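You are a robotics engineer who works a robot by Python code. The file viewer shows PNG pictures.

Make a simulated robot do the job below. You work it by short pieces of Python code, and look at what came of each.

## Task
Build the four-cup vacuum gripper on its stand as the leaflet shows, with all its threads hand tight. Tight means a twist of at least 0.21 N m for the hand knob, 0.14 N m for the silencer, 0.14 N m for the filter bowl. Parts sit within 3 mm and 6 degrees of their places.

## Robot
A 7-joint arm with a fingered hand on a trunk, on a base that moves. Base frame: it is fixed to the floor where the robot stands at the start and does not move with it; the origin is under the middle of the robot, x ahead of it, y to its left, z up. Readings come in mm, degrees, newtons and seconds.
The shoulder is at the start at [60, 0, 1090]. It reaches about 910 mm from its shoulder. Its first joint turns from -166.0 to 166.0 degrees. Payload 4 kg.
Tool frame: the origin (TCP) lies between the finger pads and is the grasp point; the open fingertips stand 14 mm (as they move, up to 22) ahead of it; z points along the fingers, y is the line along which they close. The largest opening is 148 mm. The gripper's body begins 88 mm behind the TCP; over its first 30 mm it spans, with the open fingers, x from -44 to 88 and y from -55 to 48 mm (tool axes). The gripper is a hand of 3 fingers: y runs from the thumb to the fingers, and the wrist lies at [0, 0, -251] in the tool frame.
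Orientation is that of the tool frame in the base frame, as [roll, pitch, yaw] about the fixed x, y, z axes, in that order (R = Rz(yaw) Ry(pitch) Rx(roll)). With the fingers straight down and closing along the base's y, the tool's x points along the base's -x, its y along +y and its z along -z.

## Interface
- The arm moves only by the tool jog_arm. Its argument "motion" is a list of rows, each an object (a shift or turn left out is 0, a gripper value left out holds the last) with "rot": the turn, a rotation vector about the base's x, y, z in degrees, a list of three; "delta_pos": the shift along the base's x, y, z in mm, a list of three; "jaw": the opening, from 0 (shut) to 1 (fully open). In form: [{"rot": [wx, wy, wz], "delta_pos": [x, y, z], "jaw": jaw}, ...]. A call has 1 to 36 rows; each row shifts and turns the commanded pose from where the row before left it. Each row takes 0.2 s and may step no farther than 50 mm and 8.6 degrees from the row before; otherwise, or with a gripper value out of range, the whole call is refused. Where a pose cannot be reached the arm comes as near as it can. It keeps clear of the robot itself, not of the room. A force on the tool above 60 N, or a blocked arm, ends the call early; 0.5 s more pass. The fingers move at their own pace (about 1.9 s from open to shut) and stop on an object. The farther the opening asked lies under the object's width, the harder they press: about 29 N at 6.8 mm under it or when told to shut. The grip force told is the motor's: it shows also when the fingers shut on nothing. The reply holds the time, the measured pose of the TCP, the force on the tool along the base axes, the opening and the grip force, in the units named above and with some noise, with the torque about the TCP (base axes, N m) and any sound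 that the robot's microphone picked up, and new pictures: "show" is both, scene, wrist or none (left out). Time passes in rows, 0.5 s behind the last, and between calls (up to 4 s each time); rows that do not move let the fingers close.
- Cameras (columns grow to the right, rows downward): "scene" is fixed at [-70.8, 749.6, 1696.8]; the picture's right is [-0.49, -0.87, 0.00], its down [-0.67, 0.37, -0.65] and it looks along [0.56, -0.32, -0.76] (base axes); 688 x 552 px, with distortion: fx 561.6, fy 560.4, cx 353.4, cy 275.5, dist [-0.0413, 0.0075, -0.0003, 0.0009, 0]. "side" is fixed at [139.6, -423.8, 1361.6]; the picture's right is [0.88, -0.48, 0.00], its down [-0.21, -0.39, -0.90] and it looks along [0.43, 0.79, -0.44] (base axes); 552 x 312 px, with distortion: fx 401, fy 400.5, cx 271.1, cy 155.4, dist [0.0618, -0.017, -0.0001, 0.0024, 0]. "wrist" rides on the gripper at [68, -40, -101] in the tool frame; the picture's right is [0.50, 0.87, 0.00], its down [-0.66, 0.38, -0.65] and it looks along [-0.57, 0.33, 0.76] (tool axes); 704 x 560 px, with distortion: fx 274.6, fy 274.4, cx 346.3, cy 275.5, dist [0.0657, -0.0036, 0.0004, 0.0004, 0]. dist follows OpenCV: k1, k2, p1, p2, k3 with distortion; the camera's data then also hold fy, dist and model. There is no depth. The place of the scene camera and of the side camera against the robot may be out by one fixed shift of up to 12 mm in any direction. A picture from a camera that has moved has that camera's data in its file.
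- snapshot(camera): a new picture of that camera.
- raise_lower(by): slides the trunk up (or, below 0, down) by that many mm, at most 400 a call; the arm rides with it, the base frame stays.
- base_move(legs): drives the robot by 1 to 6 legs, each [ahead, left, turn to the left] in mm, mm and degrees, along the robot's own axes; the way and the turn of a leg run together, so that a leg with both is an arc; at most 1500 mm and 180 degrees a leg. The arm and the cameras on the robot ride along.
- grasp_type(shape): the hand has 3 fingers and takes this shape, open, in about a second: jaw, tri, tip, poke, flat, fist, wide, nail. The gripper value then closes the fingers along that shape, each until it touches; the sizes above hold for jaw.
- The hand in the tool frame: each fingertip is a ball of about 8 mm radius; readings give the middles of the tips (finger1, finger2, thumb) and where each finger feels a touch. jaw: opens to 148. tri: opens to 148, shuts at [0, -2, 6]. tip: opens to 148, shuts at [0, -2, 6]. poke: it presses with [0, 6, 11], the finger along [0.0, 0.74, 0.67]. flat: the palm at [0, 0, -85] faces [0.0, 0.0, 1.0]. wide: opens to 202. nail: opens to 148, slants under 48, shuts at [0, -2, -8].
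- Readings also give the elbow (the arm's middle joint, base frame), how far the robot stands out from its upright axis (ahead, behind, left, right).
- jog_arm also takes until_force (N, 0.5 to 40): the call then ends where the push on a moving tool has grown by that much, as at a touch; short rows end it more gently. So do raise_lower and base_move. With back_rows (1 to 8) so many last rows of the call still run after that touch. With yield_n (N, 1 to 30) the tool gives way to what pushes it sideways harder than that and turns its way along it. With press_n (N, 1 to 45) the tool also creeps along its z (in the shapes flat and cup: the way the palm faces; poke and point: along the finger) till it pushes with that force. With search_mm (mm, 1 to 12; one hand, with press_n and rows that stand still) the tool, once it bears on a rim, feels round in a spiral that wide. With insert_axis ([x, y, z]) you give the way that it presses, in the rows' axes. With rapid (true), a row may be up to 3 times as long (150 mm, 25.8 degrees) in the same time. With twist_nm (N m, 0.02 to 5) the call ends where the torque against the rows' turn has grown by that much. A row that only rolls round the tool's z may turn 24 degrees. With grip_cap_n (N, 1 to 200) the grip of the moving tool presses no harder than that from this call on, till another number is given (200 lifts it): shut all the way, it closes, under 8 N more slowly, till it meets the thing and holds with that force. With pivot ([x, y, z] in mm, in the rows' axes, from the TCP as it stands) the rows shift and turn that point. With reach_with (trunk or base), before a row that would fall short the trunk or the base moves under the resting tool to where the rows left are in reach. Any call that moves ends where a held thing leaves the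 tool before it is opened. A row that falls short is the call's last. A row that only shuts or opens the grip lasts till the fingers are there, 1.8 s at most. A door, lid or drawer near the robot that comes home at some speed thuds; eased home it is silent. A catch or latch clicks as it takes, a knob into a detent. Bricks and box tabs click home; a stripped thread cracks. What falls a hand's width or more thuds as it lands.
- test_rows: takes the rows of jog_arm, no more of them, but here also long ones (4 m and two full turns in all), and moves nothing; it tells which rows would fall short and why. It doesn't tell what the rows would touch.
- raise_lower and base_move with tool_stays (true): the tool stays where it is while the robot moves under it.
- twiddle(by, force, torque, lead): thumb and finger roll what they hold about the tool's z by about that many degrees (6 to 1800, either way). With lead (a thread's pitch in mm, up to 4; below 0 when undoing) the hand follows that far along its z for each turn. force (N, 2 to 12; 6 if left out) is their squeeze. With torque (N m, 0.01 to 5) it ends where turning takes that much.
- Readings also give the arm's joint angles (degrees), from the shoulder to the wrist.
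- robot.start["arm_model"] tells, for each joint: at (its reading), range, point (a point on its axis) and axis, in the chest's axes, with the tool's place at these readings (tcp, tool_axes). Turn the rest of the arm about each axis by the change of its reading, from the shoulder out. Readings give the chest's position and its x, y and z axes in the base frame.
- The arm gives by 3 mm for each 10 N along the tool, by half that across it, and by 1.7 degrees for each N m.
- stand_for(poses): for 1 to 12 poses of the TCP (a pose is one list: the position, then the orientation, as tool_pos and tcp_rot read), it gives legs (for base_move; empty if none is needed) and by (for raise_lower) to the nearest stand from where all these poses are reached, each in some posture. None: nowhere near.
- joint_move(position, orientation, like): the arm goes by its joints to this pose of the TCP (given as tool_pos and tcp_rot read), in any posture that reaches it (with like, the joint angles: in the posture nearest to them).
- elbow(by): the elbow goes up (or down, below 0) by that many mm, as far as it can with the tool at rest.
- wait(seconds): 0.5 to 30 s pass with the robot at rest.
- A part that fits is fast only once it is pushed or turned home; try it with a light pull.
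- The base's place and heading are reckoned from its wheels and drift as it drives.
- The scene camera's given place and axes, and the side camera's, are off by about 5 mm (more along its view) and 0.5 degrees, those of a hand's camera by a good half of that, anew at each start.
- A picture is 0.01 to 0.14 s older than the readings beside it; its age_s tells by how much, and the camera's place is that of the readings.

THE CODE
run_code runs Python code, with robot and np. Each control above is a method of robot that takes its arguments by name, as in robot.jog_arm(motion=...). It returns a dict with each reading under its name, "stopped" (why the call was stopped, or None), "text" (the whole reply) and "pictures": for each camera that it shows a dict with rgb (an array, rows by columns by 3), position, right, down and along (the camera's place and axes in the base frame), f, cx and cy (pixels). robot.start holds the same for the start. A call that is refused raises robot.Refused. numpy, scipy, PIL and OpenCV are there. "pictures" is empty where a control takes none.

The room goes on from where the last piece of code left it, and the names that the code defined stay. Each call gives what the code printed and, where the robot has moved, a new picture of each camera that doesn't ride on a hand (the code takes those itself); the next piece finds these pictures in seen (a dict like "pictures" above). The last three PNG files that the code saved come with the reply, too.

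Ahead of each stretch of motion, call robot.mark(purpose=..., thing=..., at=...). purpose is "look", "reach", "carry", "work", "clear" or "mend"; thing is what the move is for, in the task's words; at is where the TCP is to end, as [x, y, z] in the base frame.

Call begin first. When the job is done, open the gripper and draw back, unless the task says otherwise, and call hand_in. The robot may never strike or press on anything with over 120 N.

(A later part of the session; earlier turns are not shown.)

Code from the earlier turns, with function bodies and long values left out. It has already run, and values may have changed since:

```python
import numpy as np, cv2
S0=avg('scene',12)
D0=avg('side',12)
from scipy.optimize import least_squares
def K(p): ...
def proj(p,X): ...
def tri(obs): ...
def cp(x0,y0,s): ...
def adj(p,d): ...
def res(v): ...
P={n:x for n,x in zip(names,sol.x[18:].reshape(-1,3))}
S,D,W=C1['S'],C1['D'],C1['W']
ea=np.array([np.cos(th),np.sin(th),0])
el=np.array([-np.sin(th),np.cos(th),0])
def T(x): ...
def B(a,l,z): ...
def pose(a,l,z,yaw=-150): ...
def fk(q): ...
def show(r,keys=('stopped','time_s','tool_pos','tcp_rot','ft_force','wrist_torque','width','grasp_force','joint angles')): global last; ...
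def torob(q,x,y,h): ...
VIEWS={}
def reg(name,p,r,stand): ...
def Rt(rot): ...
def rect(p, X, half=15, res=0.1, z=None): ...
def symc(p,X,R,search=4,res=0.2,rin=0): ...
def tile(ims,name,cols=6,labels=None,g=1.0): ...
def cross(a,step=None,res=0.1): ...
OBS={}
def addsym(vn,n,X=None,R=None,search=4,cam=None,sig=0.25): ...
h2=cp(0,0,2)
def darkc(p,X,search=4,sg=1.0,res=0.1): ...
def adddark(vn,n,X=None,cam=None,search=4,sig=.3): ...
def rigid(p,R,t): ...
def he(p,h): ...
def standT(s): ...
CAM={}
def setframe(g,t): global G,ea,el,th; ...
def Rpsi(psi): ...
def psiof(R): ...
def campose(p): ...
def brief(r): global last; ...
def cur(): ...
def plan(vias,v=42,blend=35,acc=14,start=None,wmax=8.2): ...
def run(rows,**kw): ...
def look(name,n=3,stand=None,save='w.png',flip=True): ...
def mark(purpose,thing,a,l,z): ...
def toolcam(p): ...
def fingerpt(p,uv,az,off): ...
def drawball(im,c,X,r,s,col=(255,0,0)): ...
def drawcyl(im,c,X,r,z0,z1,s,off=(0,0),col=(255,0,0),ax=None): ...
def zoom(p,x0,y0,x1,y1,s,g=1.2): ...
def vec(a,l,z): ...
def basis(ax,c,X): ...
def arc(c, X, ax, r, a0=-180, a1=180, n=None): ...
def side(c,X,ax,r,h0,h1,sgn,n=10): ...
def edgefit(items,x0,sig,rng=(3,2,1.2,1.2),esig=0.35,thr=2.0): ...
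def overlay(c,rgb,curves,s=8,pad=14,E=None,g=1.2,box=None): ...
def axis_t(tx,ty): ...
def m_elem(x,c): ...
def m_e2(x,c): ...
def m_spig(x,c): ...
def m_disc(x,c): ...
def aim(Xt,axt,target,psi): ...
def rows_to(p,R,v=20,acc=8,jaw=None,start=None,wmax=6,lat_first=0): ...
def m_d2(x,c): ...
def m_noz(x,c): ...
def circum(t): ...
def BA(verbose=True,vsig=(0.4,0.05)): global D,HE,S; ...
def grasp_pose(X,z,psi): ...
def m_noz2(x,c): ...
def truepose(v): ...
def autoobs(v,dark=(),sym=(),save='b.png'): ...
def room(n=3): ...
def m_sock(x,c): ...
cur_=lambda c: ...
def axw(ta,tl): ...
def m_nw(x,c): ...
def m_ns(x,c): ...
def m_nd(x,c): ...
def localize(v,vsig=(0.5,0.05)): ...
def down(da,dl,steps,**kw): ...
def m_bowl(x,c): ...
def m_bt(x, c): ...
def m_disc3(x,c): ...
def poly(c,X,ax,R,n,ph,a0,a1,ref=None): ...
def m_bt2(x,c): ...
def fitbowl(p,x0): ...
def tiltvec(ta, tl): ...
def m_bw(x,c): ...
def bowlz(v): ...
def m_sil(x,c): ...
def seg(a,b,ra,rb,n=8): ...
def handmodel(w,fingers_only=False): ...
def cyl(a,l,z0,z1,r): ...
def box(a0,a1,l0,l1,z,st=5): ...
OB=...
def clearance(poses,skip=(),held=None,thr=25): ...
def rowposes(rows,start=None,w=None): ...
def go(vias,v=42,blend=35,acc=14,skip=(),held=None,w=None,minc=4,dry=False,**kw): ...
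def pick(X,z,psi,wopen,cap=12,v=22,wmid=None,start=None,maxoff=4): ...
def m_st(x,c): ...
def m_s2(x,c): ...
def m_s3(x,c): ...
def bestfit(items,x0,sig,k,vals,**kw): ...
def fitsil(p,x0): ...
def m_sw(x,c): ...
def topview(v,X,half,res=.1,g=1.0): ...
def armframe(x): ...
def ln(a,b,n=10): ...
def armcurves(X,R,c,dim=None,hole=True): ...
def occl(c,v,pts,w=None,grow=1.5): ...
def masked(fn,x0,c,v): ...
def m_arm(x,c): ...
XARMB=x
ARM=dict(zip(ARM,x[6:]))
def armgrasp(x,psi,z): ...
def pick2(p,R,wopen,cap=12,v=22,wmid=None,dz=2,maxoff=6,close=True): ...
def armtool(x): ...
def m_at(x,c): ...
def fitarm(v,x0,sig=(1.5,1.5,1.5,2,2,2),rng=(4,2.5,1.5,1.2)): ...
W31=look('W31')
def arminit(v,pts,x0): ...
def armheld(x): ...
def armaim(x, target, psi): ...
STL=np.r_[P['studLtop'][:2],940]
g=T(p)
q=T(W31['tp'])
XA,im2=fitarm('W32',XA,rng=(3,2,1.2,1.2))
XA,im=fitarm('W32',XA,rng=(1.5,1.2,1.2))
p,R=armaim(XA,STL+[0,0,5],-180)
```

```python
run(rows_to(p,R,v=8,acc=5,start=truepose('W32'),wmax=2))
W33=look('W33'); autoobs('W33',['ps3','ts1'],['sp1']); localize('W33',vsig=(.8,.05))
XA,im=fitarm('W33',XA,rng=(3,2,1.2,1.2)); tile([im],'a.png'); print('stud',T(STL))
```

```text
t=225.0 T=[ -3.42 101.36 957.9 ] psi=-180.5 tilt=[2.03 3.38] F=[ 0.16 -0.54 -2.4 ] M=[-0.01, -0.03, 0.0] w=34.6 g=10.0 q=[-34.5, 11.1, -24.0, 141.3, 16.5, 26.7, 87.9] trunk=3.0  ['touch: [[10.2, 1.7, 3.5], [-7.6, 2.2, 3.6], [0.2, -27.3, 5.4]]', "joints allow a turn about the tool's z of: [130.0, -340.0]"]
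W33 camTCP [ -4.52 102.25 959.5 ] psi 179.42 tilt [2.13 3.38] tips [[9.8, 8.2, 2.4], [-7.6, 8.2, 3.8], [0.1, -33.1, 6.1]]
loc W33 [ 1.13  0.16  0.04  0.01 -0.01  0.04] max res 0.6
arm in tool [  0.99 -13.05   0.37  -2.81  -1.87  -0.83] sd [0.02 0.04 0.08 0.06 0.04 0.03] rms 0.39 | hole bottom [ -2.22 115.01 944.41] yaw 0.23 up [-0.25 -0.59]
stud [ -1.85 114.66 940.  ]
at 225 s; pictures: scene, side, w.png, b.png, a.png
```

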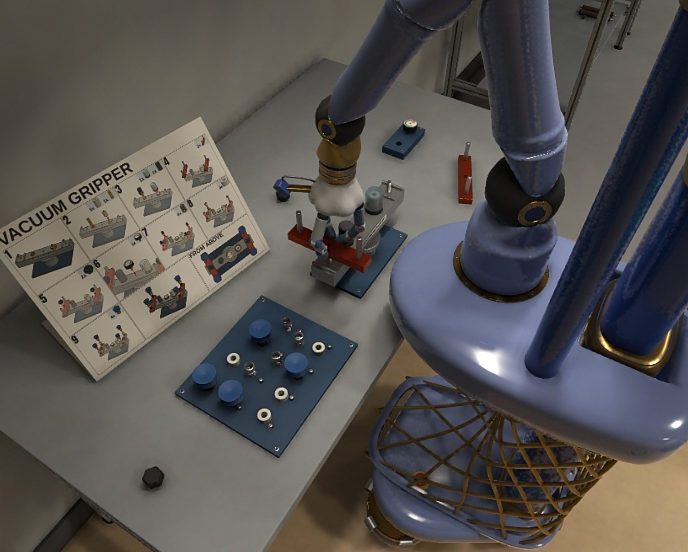

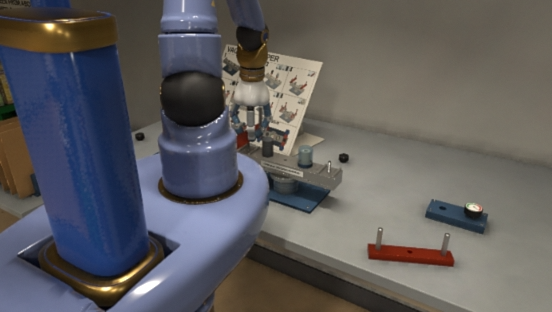

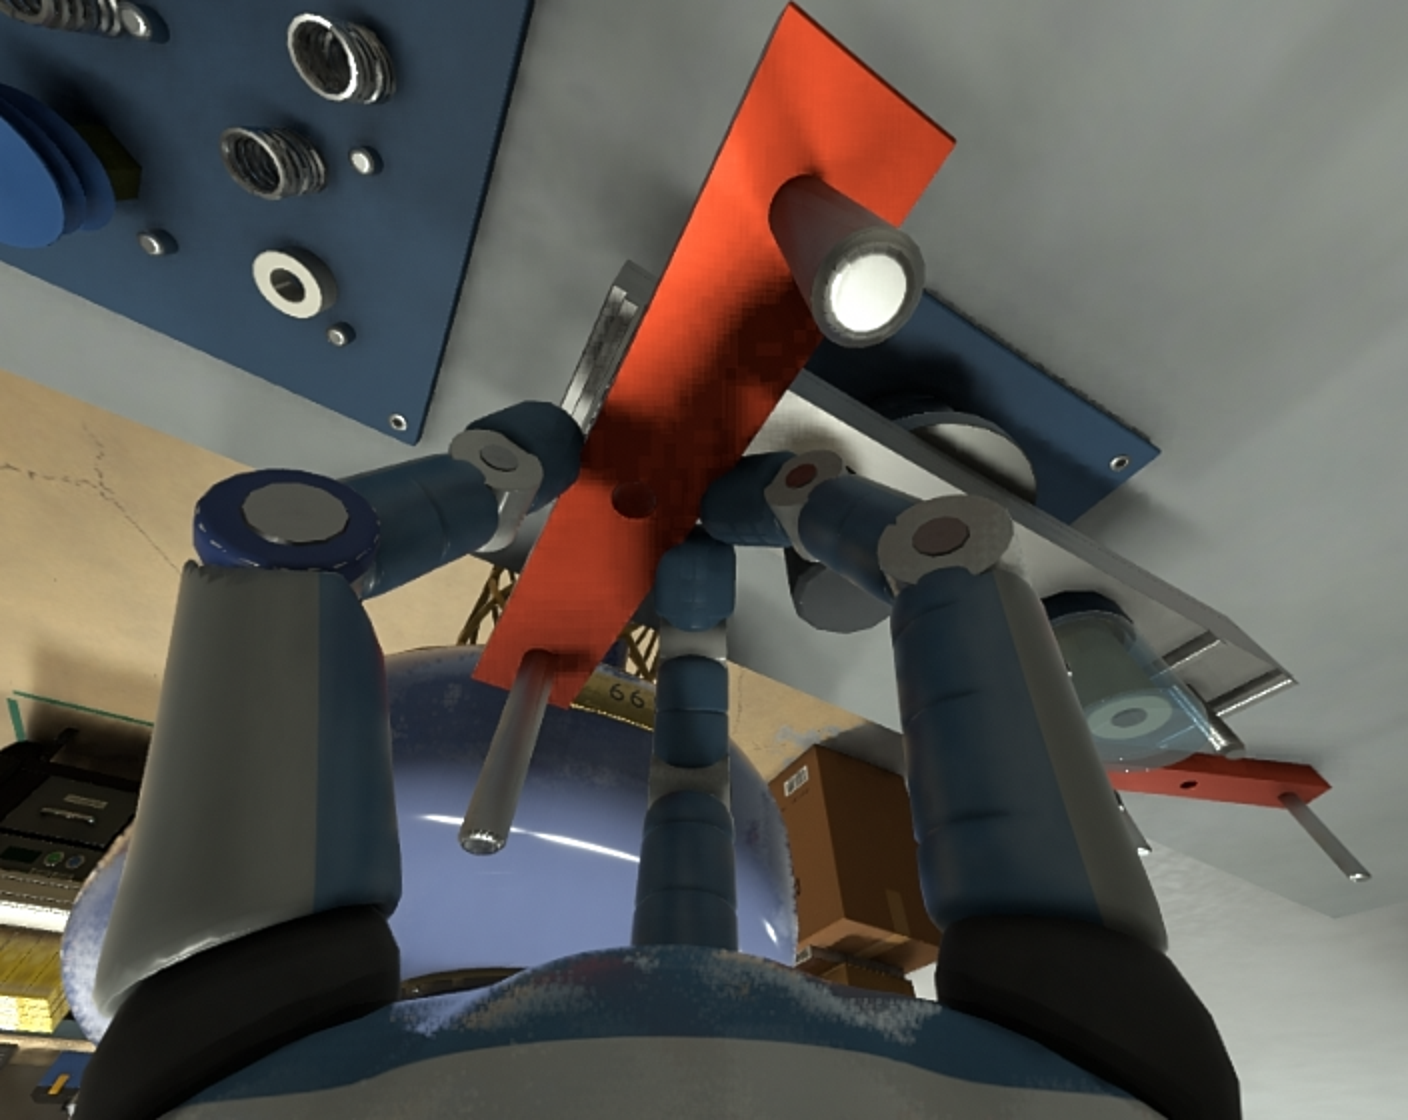

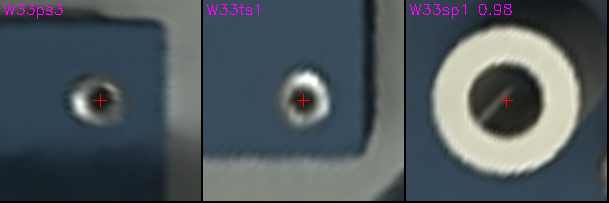

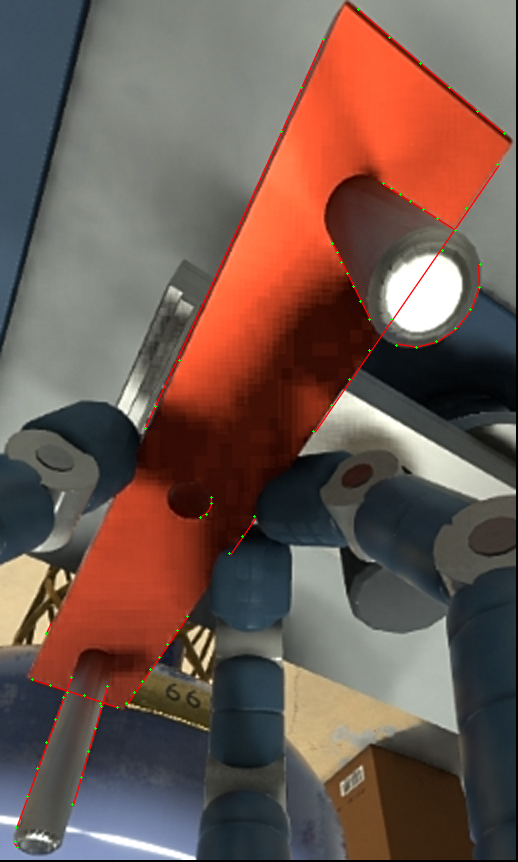

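```python
down(0.3,-0.3,[1.5,1.5,1.5,1.5,3,4,4,4,3,2,2,1.5,1.5,1.5],until_force=4)
W34=look('W34'); autoobs('W34',['ts1'],['sp1'],save=None); localize('W34',vsig=(.8,.05))
XA,im=fitarm('W34',XA,rng=(4,3,2,1.2,1.2)); tile([im],'a.png')
```

```text
t=228.3 T=[ -3.92 103.57 929.9 ] psi=-180.7 tilt=[2.14 3.27] F=[ 1.89 -2.17 -3.1 ] M=[-0.09, -0.05, -0.05] w=34.3 g=10.7 q=[-30.7, 16.2, -19.9, 142.4, 23.4, 21.0, 81.5] trunk=3.0 stopped in row 14: the force on the tool changed by as much as was asked; the commanded pose now lies on the row's line, as far along as the tool got ['touch: [[11.0, 2.0, 4.2], [-7.7, 1.7, 3.7], [0.3, -27.9, 5.7]]', "joints allow a turn about the tool's z of: [130.0, -340.0]", "stopped in row 14: the force on the tool changed by as much as was asked; the commanded pose now lies on the row's line, as far along as the tool got"]
W34 camTCP [ -3.51 101.34 930.25] psi 179.40 tilt [2.19 3.33] tips [[10.3, 8.7, 2.3], [-7.6, 8.2, 3.8], [0.1, -33.1, 6.1]]
loc W34 [-0.9   0.27  0.58  0.    0.02 -0.  ] max res 0.4
arm in tool [  1.44 -12.54   0.75  -3.69  -2.15  -0.42] sd [0.02 0.03 0.12 0.06 0.04 0.03] rms 0.41 | hole bottom [ -2.59 114.49 915.33] yaw -0.25 up [-0.    0.33]
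at 228 s; pictures: scene, side, w.png, a.png
```

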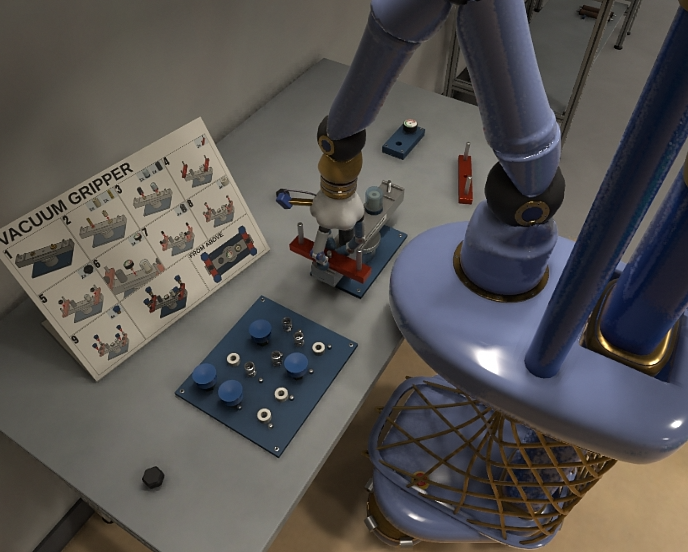

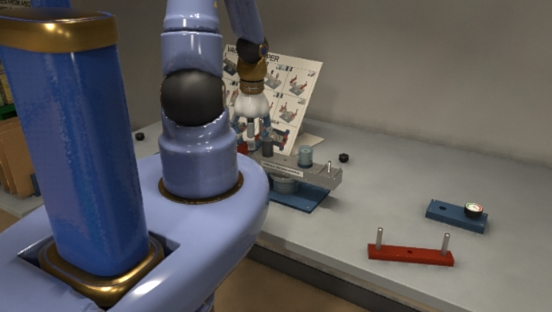

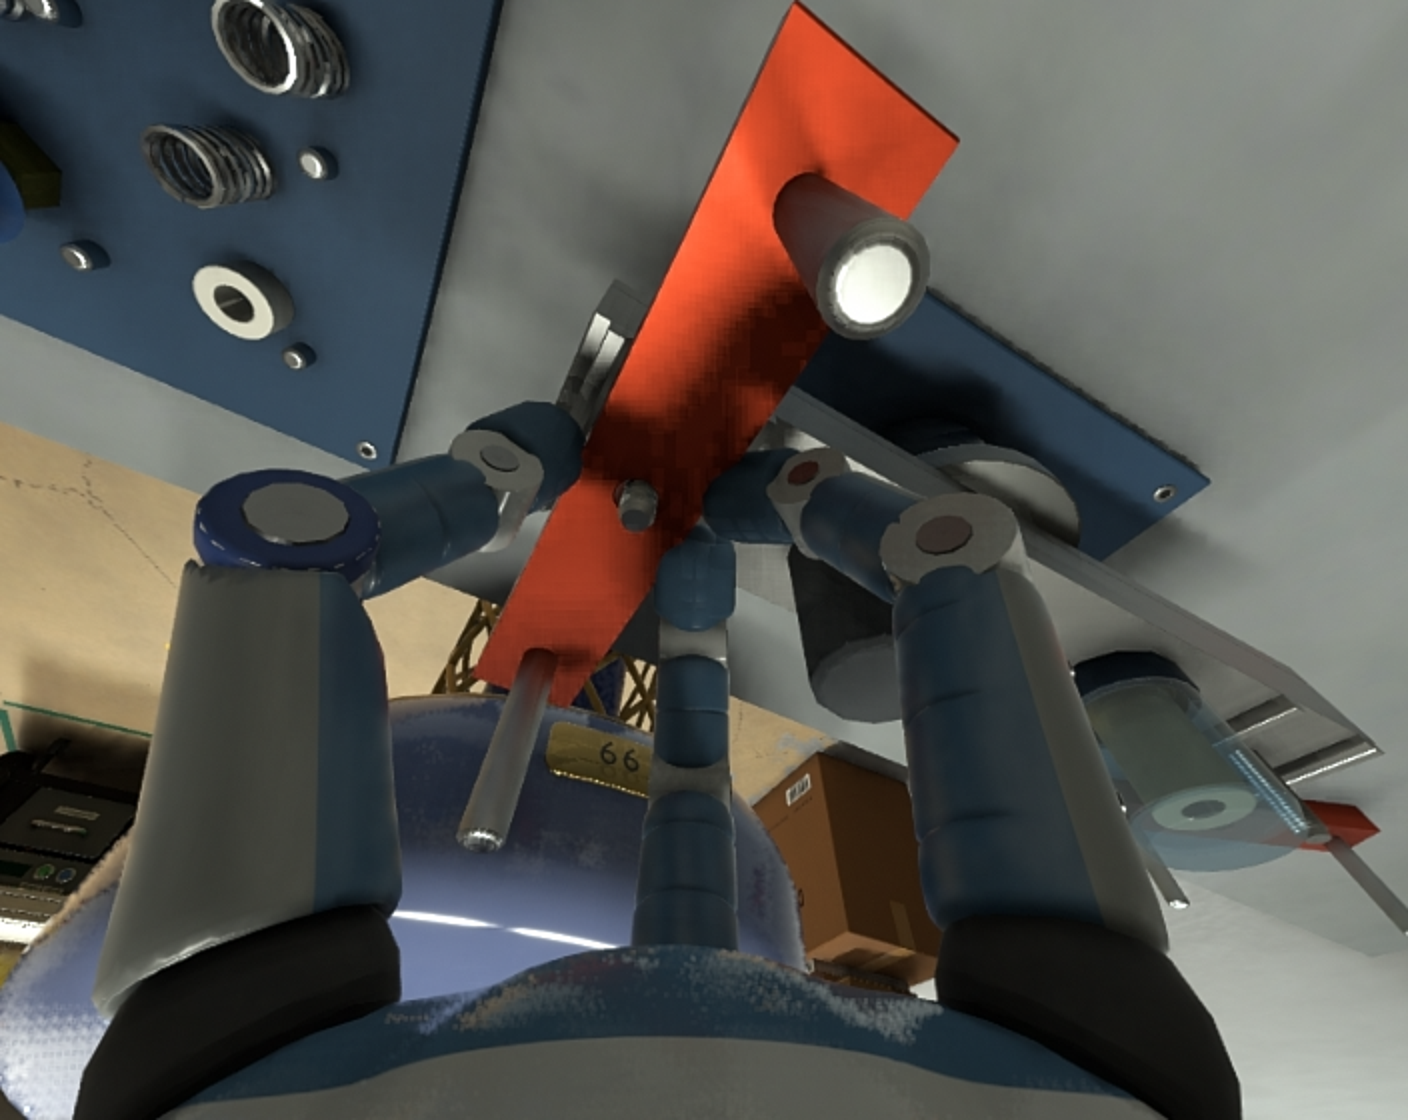

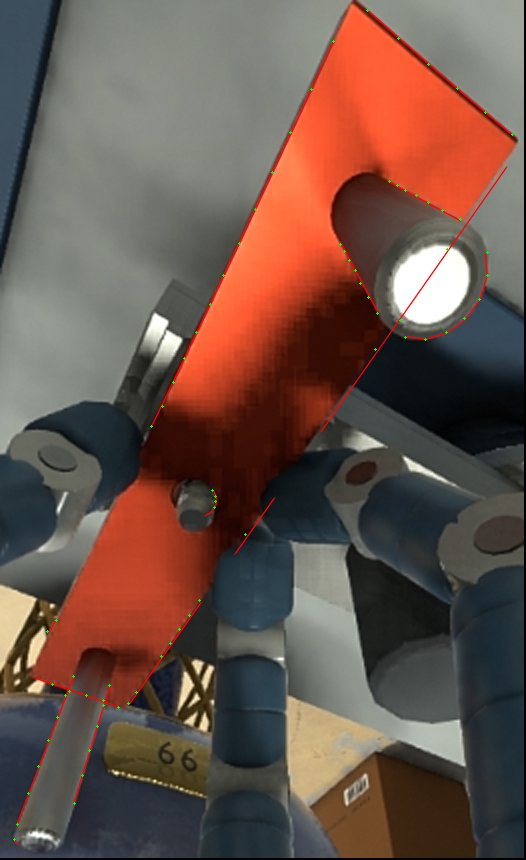

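```python
down(0.5,-0.5,[0.8,0.8,0.8],until_force=5)
mark('clear','cross arm',-3,102,990)
run([{'jaw':54/148}])
W35=look('W35'); autoobs('W35',['ts1'],['sp1'],save=None); localize('W35',vsig=(.8,.05))
def fitarmw(v,x0,rng=(4,2.5,1.5,1.2)):
    f=masked(m_arm,x0,CAM[v],v); x=edgefit([(CAM[v],VIEWS[v]['rgb'],f)],x0,[1,1,1.5,1,2,2]+[.01]*7,rng=rng)
    print('arm top centre',T(x[:3]),'yaw/tilts',x[3:6],'rms %.2f'%edgefit.rms); return x,overlay(CAM[v],VIEWS[v]['rgb'],f(x,CAM[v]),2,pad=6,E=edgefit.M[0],g=1.2)
XL,im=fitarmw('W35',np.r_[STL[:2],928.5,0,0,0,XARMB[6:]]); tile([im],'a.png')
```

```text
t=229.2 T=[ -4.05 102.28 930.2 ] psi=-180.6 tilt=[2.14 3.37] F=[ 0.66 -1.5  -2.  ] M=[-0.07, -0.06, -0.06] w=34.3 g=10.1 q=[-30.3, 16.5, -19.7, 142.3, 23.8, 20.9, 81.0] trunk=3.0  ['touch: [[11.3, 2.6, 3.2], [-8.1, 2.7, 3.4], [0.3, -28.0, 6.1]]', "joints allow a turn about the tool's z of: [130.0, -340.0]"]
t=230.7 T=[ -4.4  102.69 929.8 ] psi=-180.5 tilt=[2.13 3.38] F=[0.25 0.66 1.2 ] M=[0.01, 0.05, 0.03] w=57.9 g=0.2 q=[-30.1, 16.5, -19.4, 142.4, 24.0, 20.8, 80.6] trunk=3.0  ['mean force: [0.82, -0.41, 0.51]', "joints allow a turn about the tool's z of: [130.0, -340.0]"]
W35 camTCP [ -3.76 100.68 929.87] psi 179.54 tilt [2.16 3.35] tips [[30.2, 18.1, 6.1], [-35.2, 18.9, 6.0], [-0.6, -35.8, 5.8]]
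loc W35 [-1.06  1.28  0.26  0.01  0.01 -0.01] max res 0.4
arm top centre [ -2.31 114.74 928.96] yaw/tilts [-0.23 -0.34  0.  ] rms 0.41
at 231 s; pictures: scene, side, w.png, a.png
```

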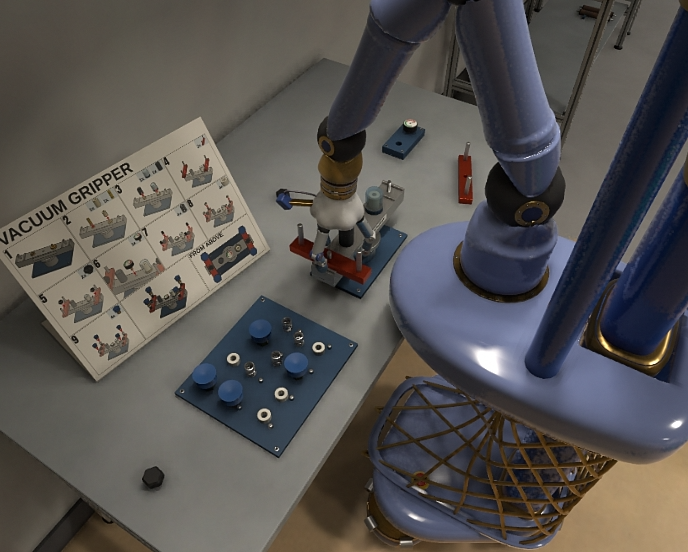

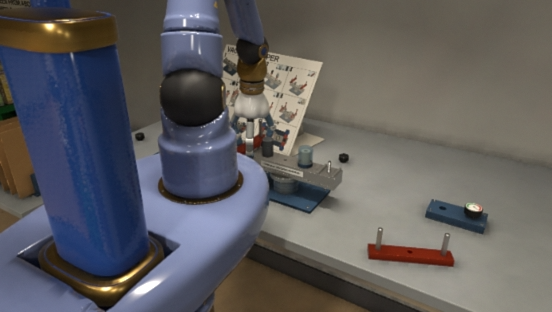

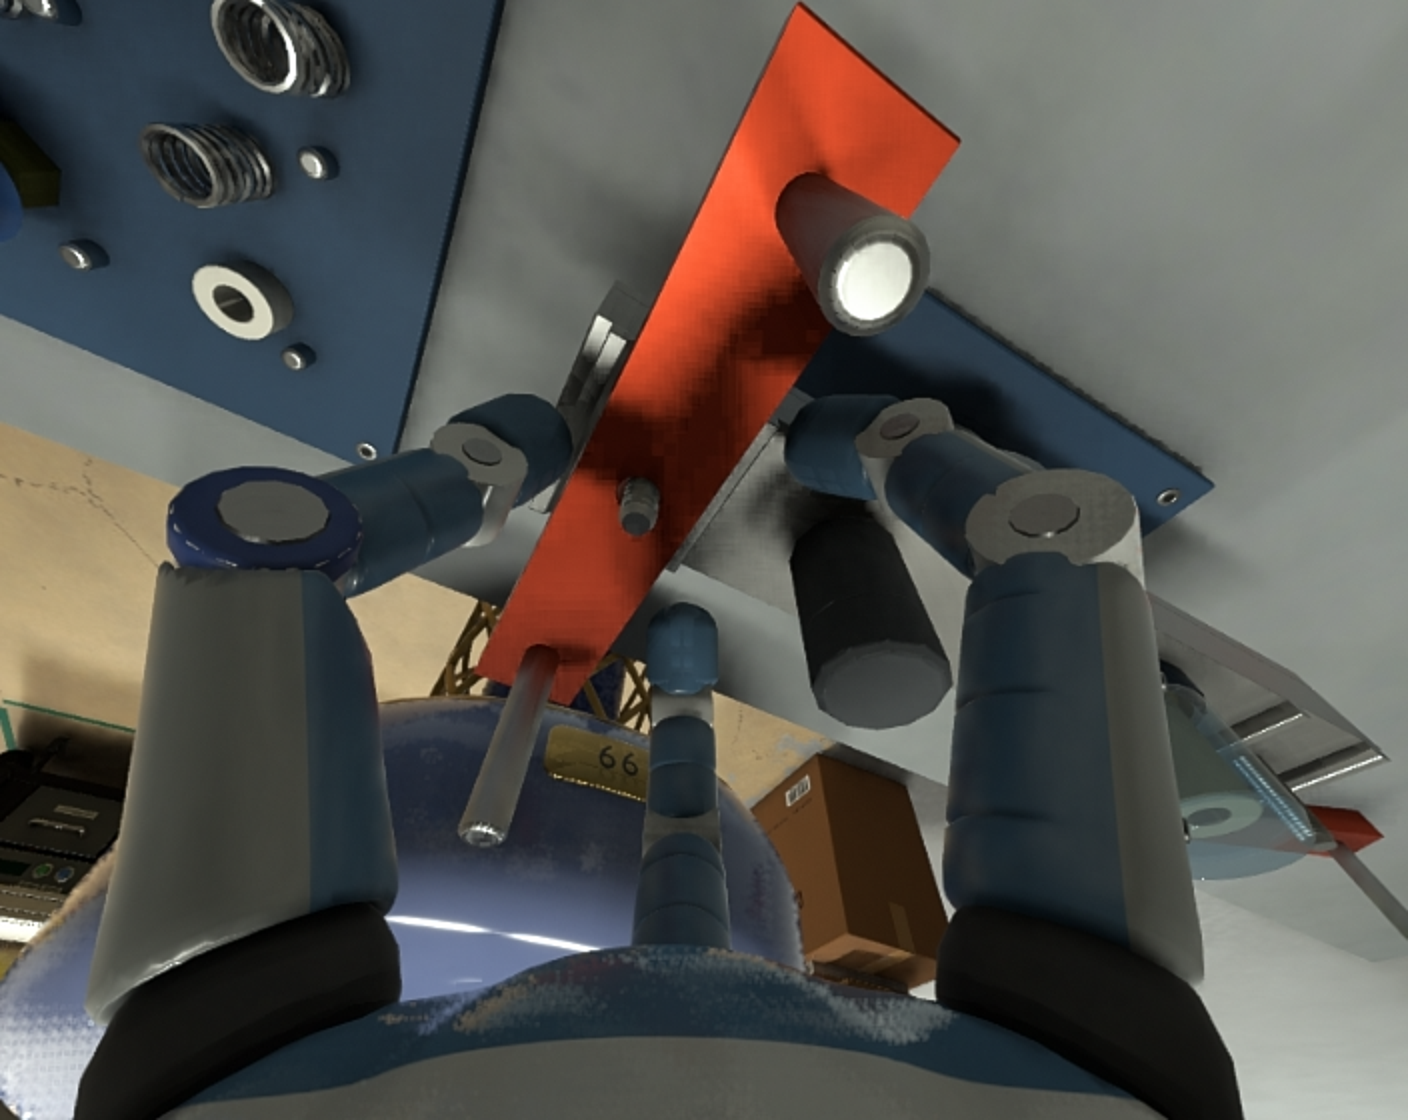

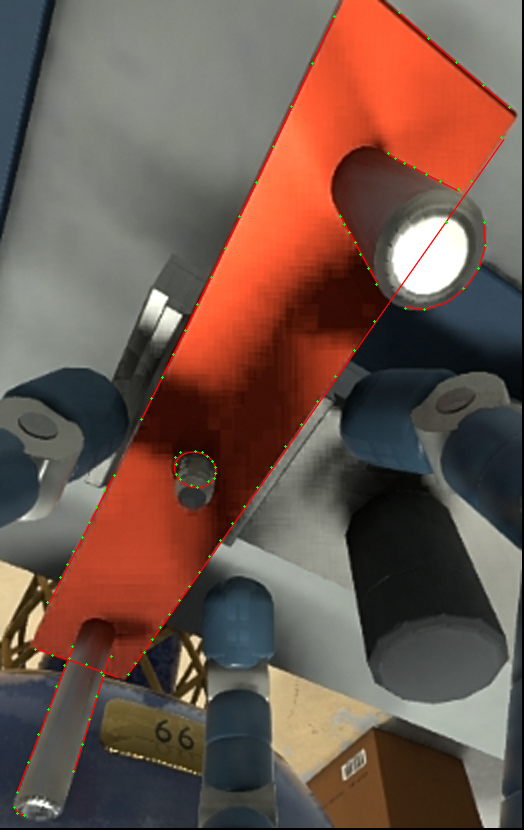

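```python
def armobs(name,x):
    X,R=armframe(x)
    for s,k in ((1,'far'),(-1,'near')): q=T(X+R@[s*62,0,0]); OB[name+k]=cyl(q[0],q[1],q[2],q[2]+50.2,5)
    OB[name]=np.array([T(X+R@p_) for p_ in box(-80,80,-15,15,0)])
armobs('armL',XL)
x0=np.r_[P['Ah'][:2],836,-65.7,0,0,XARMB[6:]]
its=[(CAM[v],VIEWS[v]['rgb'],masked(m_arm,x0,CAM[v],v)) for v in ('W29','W22','W0')]+[(c,c0['rgb'],m_arm) for c,c0 in ((S,S0),(D,D0))]
XARMA=edgefit(its,x0,[1.5,1.5,.3,1,.01,.01]+[.01]*7,rng=(2,1.5,1.2)); print(T(XARMA[:3]),XARMA[3],edgefit.rms)
def armgrasp(x,psi,z):
    R=Rpsi(psi); return np.r_[x[:2],z]-R@np.array([0,-9.5,0]),R
pA,RA=armgrasp(XARMA,XARMA[3],835.8); g=T(pA); q=T(W35['tp'])
mark('reach','cross arm',*g)
go([(q[0],q[1]+3,1020,-178,60),(g[0]+15,g[1]+110,985,-80,72),(g[0],g[1],915,XARMA[3],72),(g[0],g[1],885,XARMA[3],72)],blend=[25,60,20],minc=-8)
W36=look('W36')
XA36,im=fitarmw('W36',XARMA); tile([im],'a.png')
```

```text
[ -93.23 -335.24  836.83] -65.7768444678606 0.3131880135060015
20 rows; clearance {'beam': (3.5, 0), 'bowl': (24.4, 30), 'studL': (7.7, 0), 'A1': (24.7, 59), 'sil': (16.4, 0), 'armL': (-2.5, 0)}
t=235.2 T=[ -84.19 -329.59  885.5 ] psi=-66.0 tilt=[-0.09 -0.04] F=[-0.47  0.6   0.6 ] M=[0.0, 0.0, -0.02] w=71.5 g=0.0 q=[39.3, 38.4, -26.2, 116.8, 31.4, 31.6, -110.9] trunk=3.0  ["joints allow a turn about the tool's z of: [310.0, -140.0]"]
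W36 camTCP [ -85.28 -329.37  885.68] psi -65.93 tilt [-0.11 -0.14] tips [[38.0, 21.4, 5.9], [-38.6, 20.8, 6.3], [-0.4, -42.8, 6.4]]
arm top centre [ -93.72 -335.59  836.09] yaw/tilts [-65.86   0.47  -0.22] rms 0.40
at 235 s; pictures: scene, side, w.png, a.png
```

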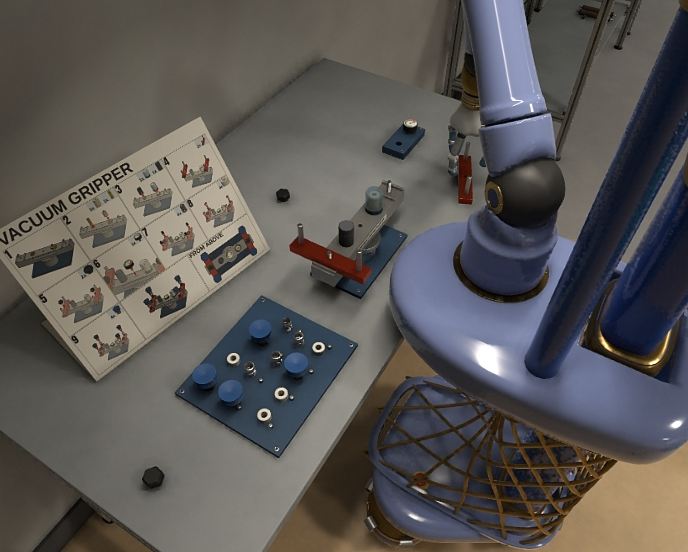

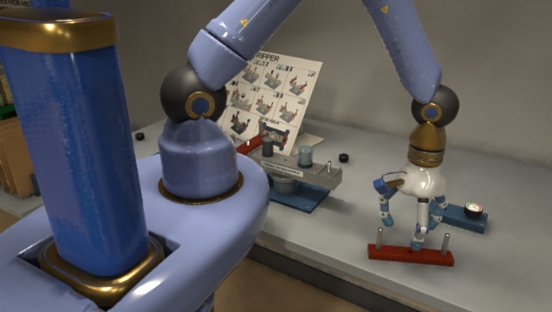

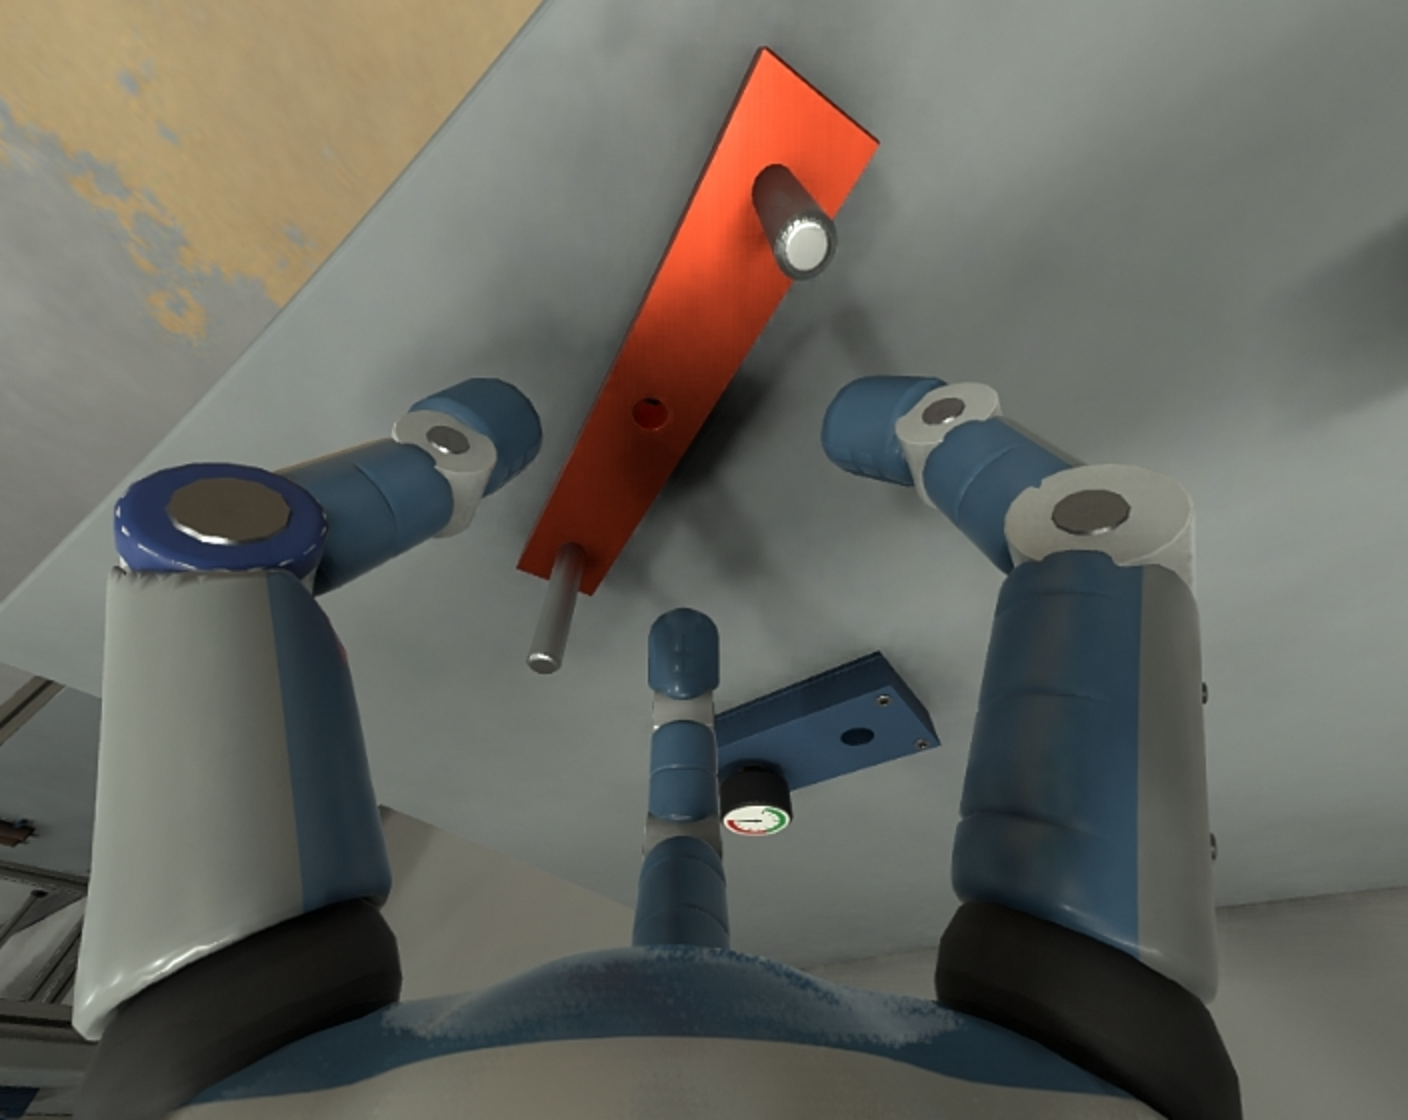

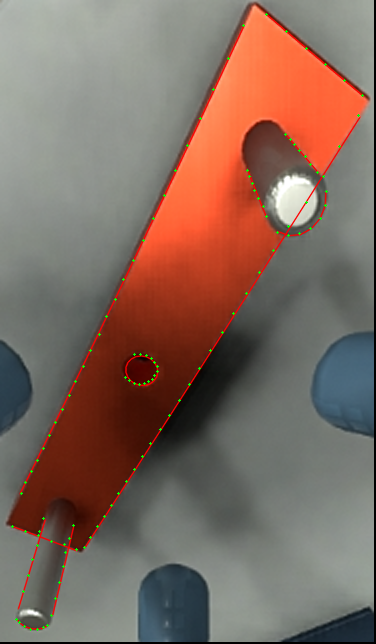

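```python
vs=[v for v in VIEWS if v[0]=='W' and VIEWS[v]['stand']==2]
dd=np.array([VIEWS[v]['tool_pos']-campose(VIEWS[v])[0] for v in vs]); Rs=[campose(VIEWS[v])[1] for v in vs]
A=np.vstack([np.c_[np.eye(3)[:,:2],R] for R in Rs]); b,res_,_,_=np.linalg.lstsq(A,dd.ravel(),rcond=None); print(b,np.std(dd.ravel()-A@b))
lv=[v for v in vs if sum(1 for a,_ in OBS if a==v)>=3]
print('cam err',np.std([truepose(v)[0]-campose(VIEWS[v])[0] for v in lv],0),'reading err',np.std([truepose(v)[0]-VIEWS[v]['tool_pos'] for v in lv],0),np.mean([truepose(v)[0]-VIEWS[v]['tool_pos'] for v in lv],0))
BIAS=b
def cur():
    p=robot.snapshot(camera='wrist')['pictures']['wrist']; tp,R=campose(p)
    t2=np.array(last['tool_pos'])-np.r_[BIAS[:2],0]-R@BIAS[2:]
    return (tp*.6+t2*.4 if np.linalg.norm(t2-tp)<5 else tp),R
pA,RA=armgrasp(XA36,XA36[3],835.9)
pick2(pA,RA,70,cap=10,wmid=60,dz=2.5)
W37=look('W37')
XA,im=fitarm('W37',[0,-10.5,W37['tp'][2]-836,0,0,0],rng=(3,2,1.5,1.2)); tile([im],'a.png')
```

```text
[ 0.5   0.68 -0.27 -0.2  -0.3 ] 0.832809798147706
cam err [0.63 0.38 0.37] reading err [0.57 0.79 0.71] [-0.63 -0.42 -0.32]
t=236.4 T=[ -82.96 -332.55  836.1 ] psi=-66.0 tilt=[-0.09 -0.04] F=[-0.06 -0.31  0.2 ] M=[0.03, 0.01, 0.02] w=71.5 g=0.0 q=[43.9, 45.0, -20.7, 115.2, 34.7, 25.8, -113.9] trunk=3.0  ["joints allow a turn about the tool's z of: [310.0, -140.0]"]
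left to go [-0.5   0.72 -0.09] [ 0.15 -0.    0.2 ]
t=238.9 T=[ -83.39 -333.12  837.2 ] psi=-65.6 tilt=[ 0.36 -0.06] F=[0.32 0.17 0.4 ] M=[0.01, 0.01, -0.01] w=37.1 g=10.3 q=[44.7, 44.7, -20.1, 115.2, 34.7, 25.9, -114.8] trunk=3.0  ['mean force: [0.66, 0.42, 0.16]', 'touch: [[17.9, 4.7, 5.2], [-15.5, 4.6, 6.2], [-0.5, -25.5, 6.0]]', "joints allow a turn about the tool's z of: [310.0, -140.0]"]
W37 camTCP [ -84.56 -333.16  837.45] psi -65.47 tilt [0.41 0.15] tips [[17.8, 11.0, 4.7], [-16.0, 10.9, 6.0], [0.5, -31.2, 6.0]]
arm in tool [-0.29 -9.88  2.43  0.35 -0.56  0.35] sd [0.09 0.04 0.13 0.09 0.09 0.04] rms 0.36 | hole bottom [ -93.32 -337.66  819.39] yaw -65.82 up [-0.32  0.51]
at 239 s; pictures: scene, side, w.png, a.png
```

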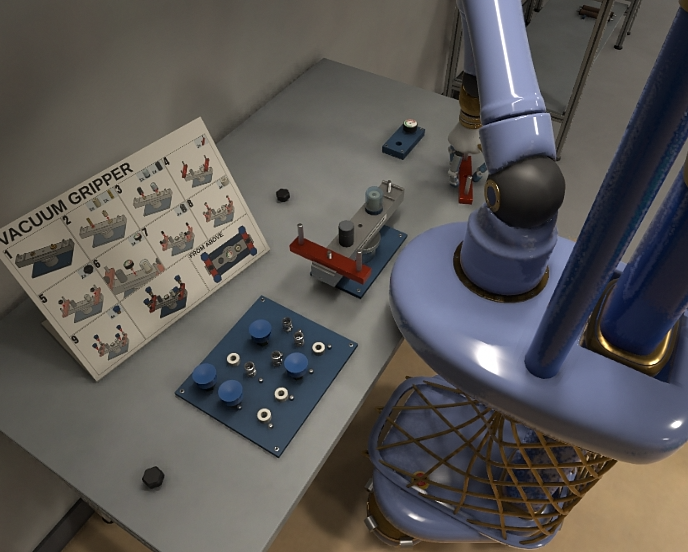

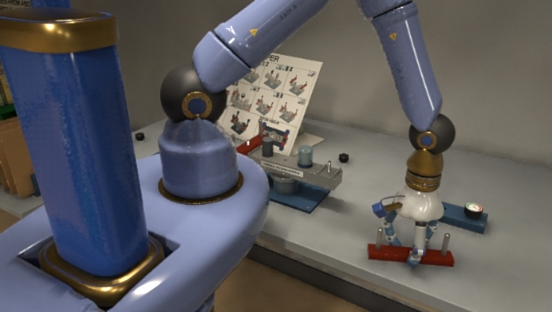

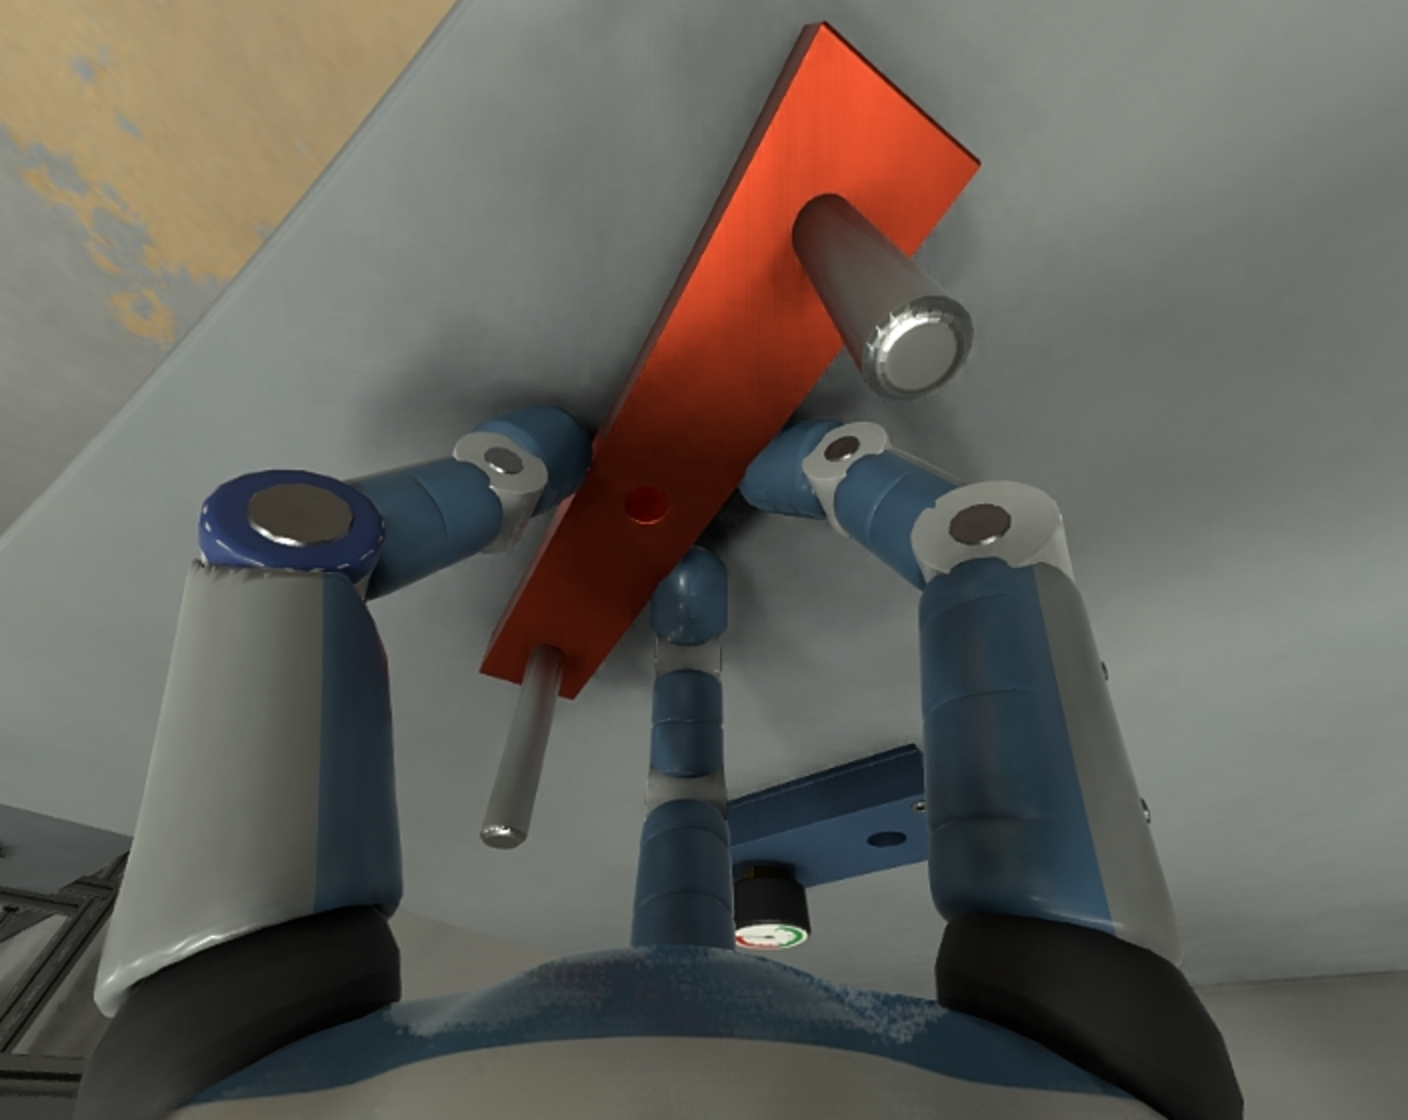

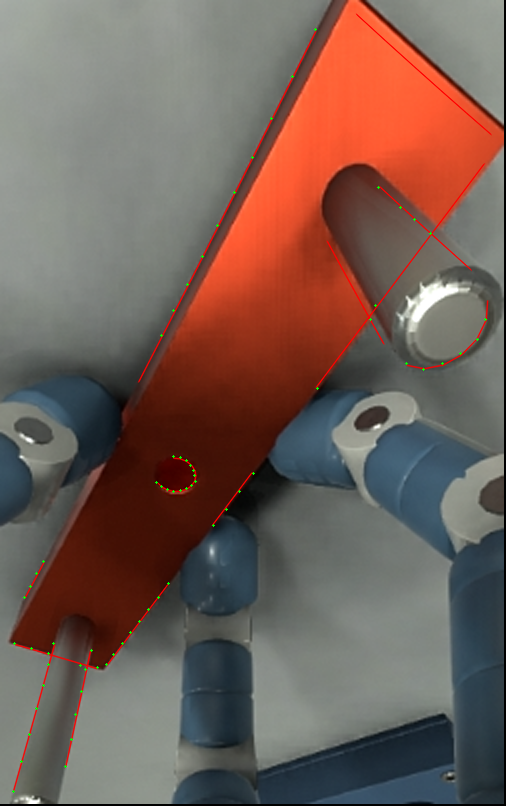

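```python
mark('mend','cross arm',-84,-333,835.5)
run([{'jaw':47/148},{'delta_pos':vec(0,0,-1.1)},{'delta_pos':vec(0,0,-1.1)},{'jaw':0.0},{}],grip_cap_n=10)
W38=look('W38')
```

```text
t=241.7 T=[ -85.02 -331.31  835.8 ] psi=-65.6 tilt=[0.41 0.07] F=[1.29 1.12 3.3 ] M=[0.07, 0.02, 0.02] w=35.4 g=3.4 q=[44.9, 44.8, -19.9, 115.3, 34.8, 25.7, -114.9] trunk=3.0  ['mean force: [0.09, 1.16, 2.24]', 'touch: [[16.2, 6.0, 11.8], -, [0.3, -25.2, 5.6]]', "joints allow a turn about the tool's z of: [310.0, -140.0]"]
W38 camTCP [ -84.28 -331.62  835.54] psi -65.53 tilt [0.46 0.23] tips [[16.1, 10.6, 6.7], [-21.1, 11.4, 5.7], [0.6, -33.2, 6.1]]
at 242 s; pictures: scene, side, w.png
```

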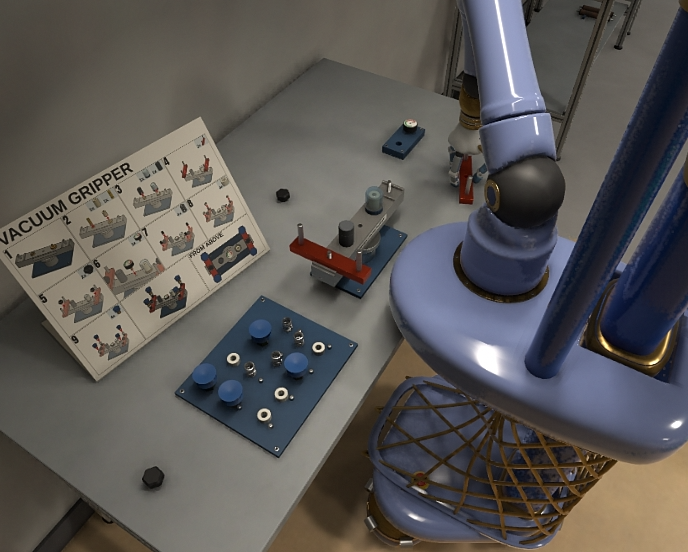

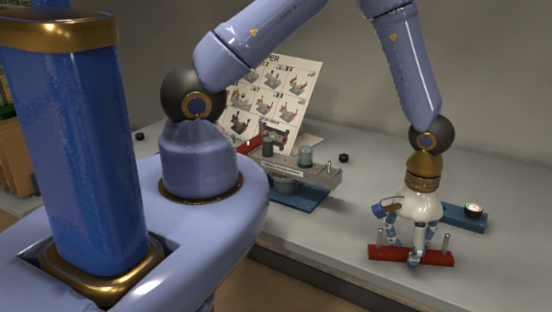

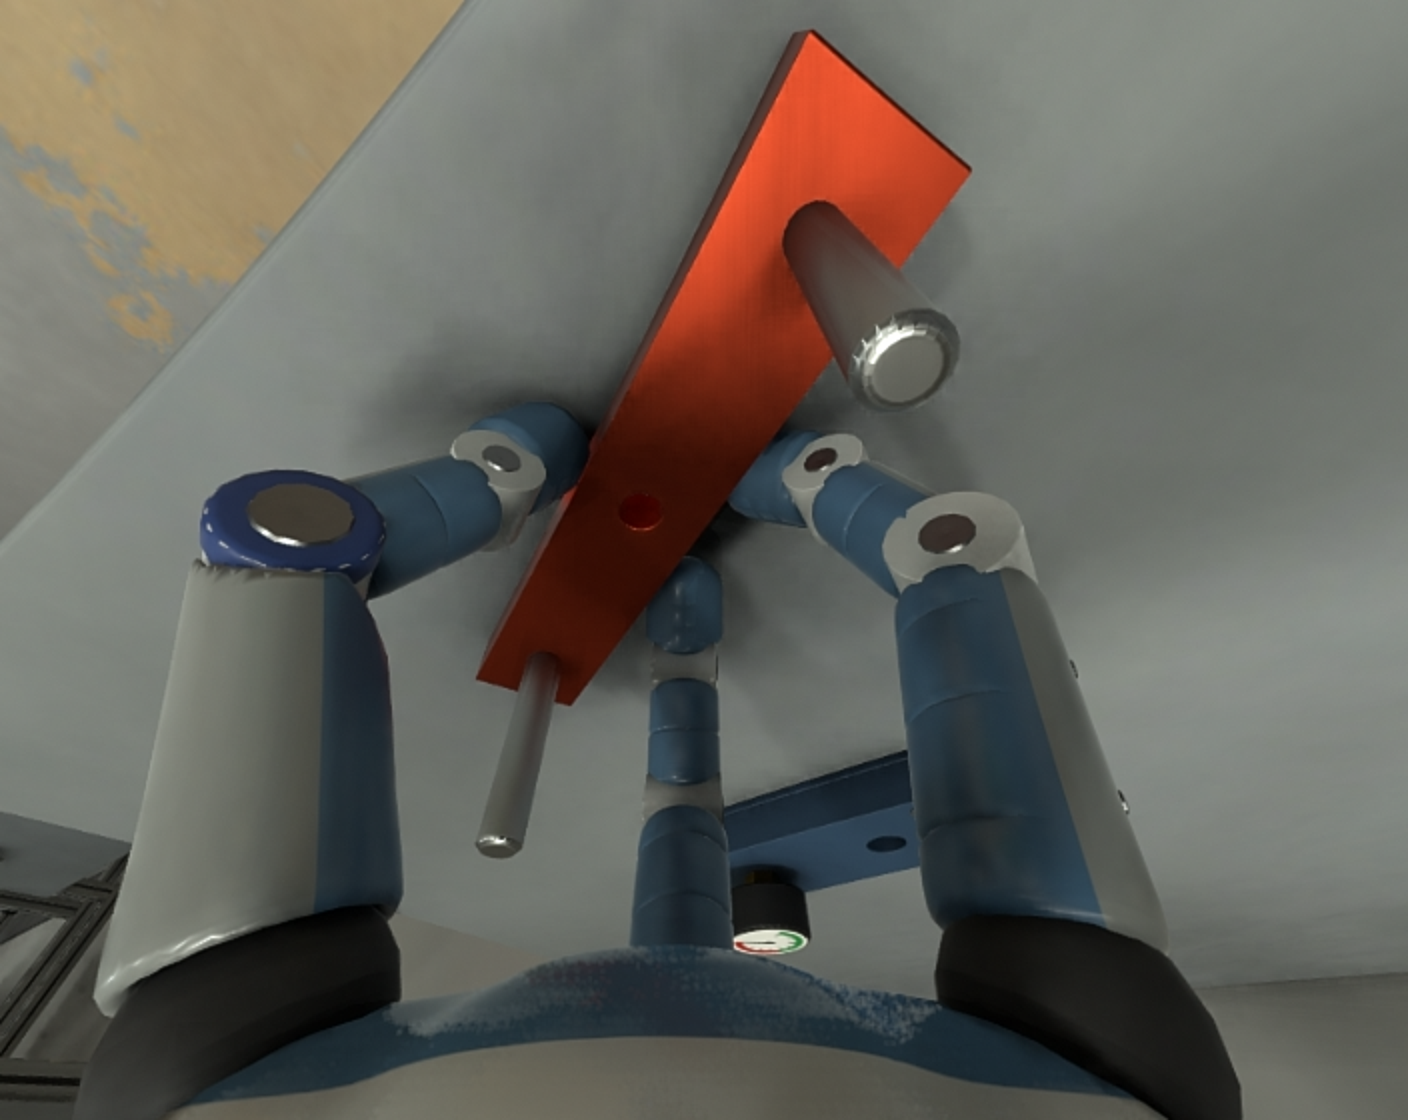

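```python
run([{'delta_pos':vec(0,0,0.6),'jaw':0.0},{},{},{}],grip_cap_n=10)
print(last['fingertips'])
```

```text
t=243.0 T=[ -83.98 -332.33  835.5 ] psi=-65.5 tilt=[ 0.36 -0.06] F=[-0.36  1.22  0.9 ] M=[0.0, 0.01, 0.01] w=34.6 g=10.1 q=[44.9, 44.9, -19.9, 115.3, 34.8, 25.5, -115.0] trunk=3.0  ['mean force: [0.13, 0.74, 0.05]', 'touch: [[9.8, 3.2, 3.8], [-11.6, 3.2, 2.6], [0.1, -27.5, 5.9]]', "joints allow a turn about the tool's z of: [310.0, -140.0]"]
[[8.9, 8.6, 3.9], [-11.9, 8.3, 2.7], [-0.3, -32.1, 5.6]]
at 243 s; pictures: scene, side
```

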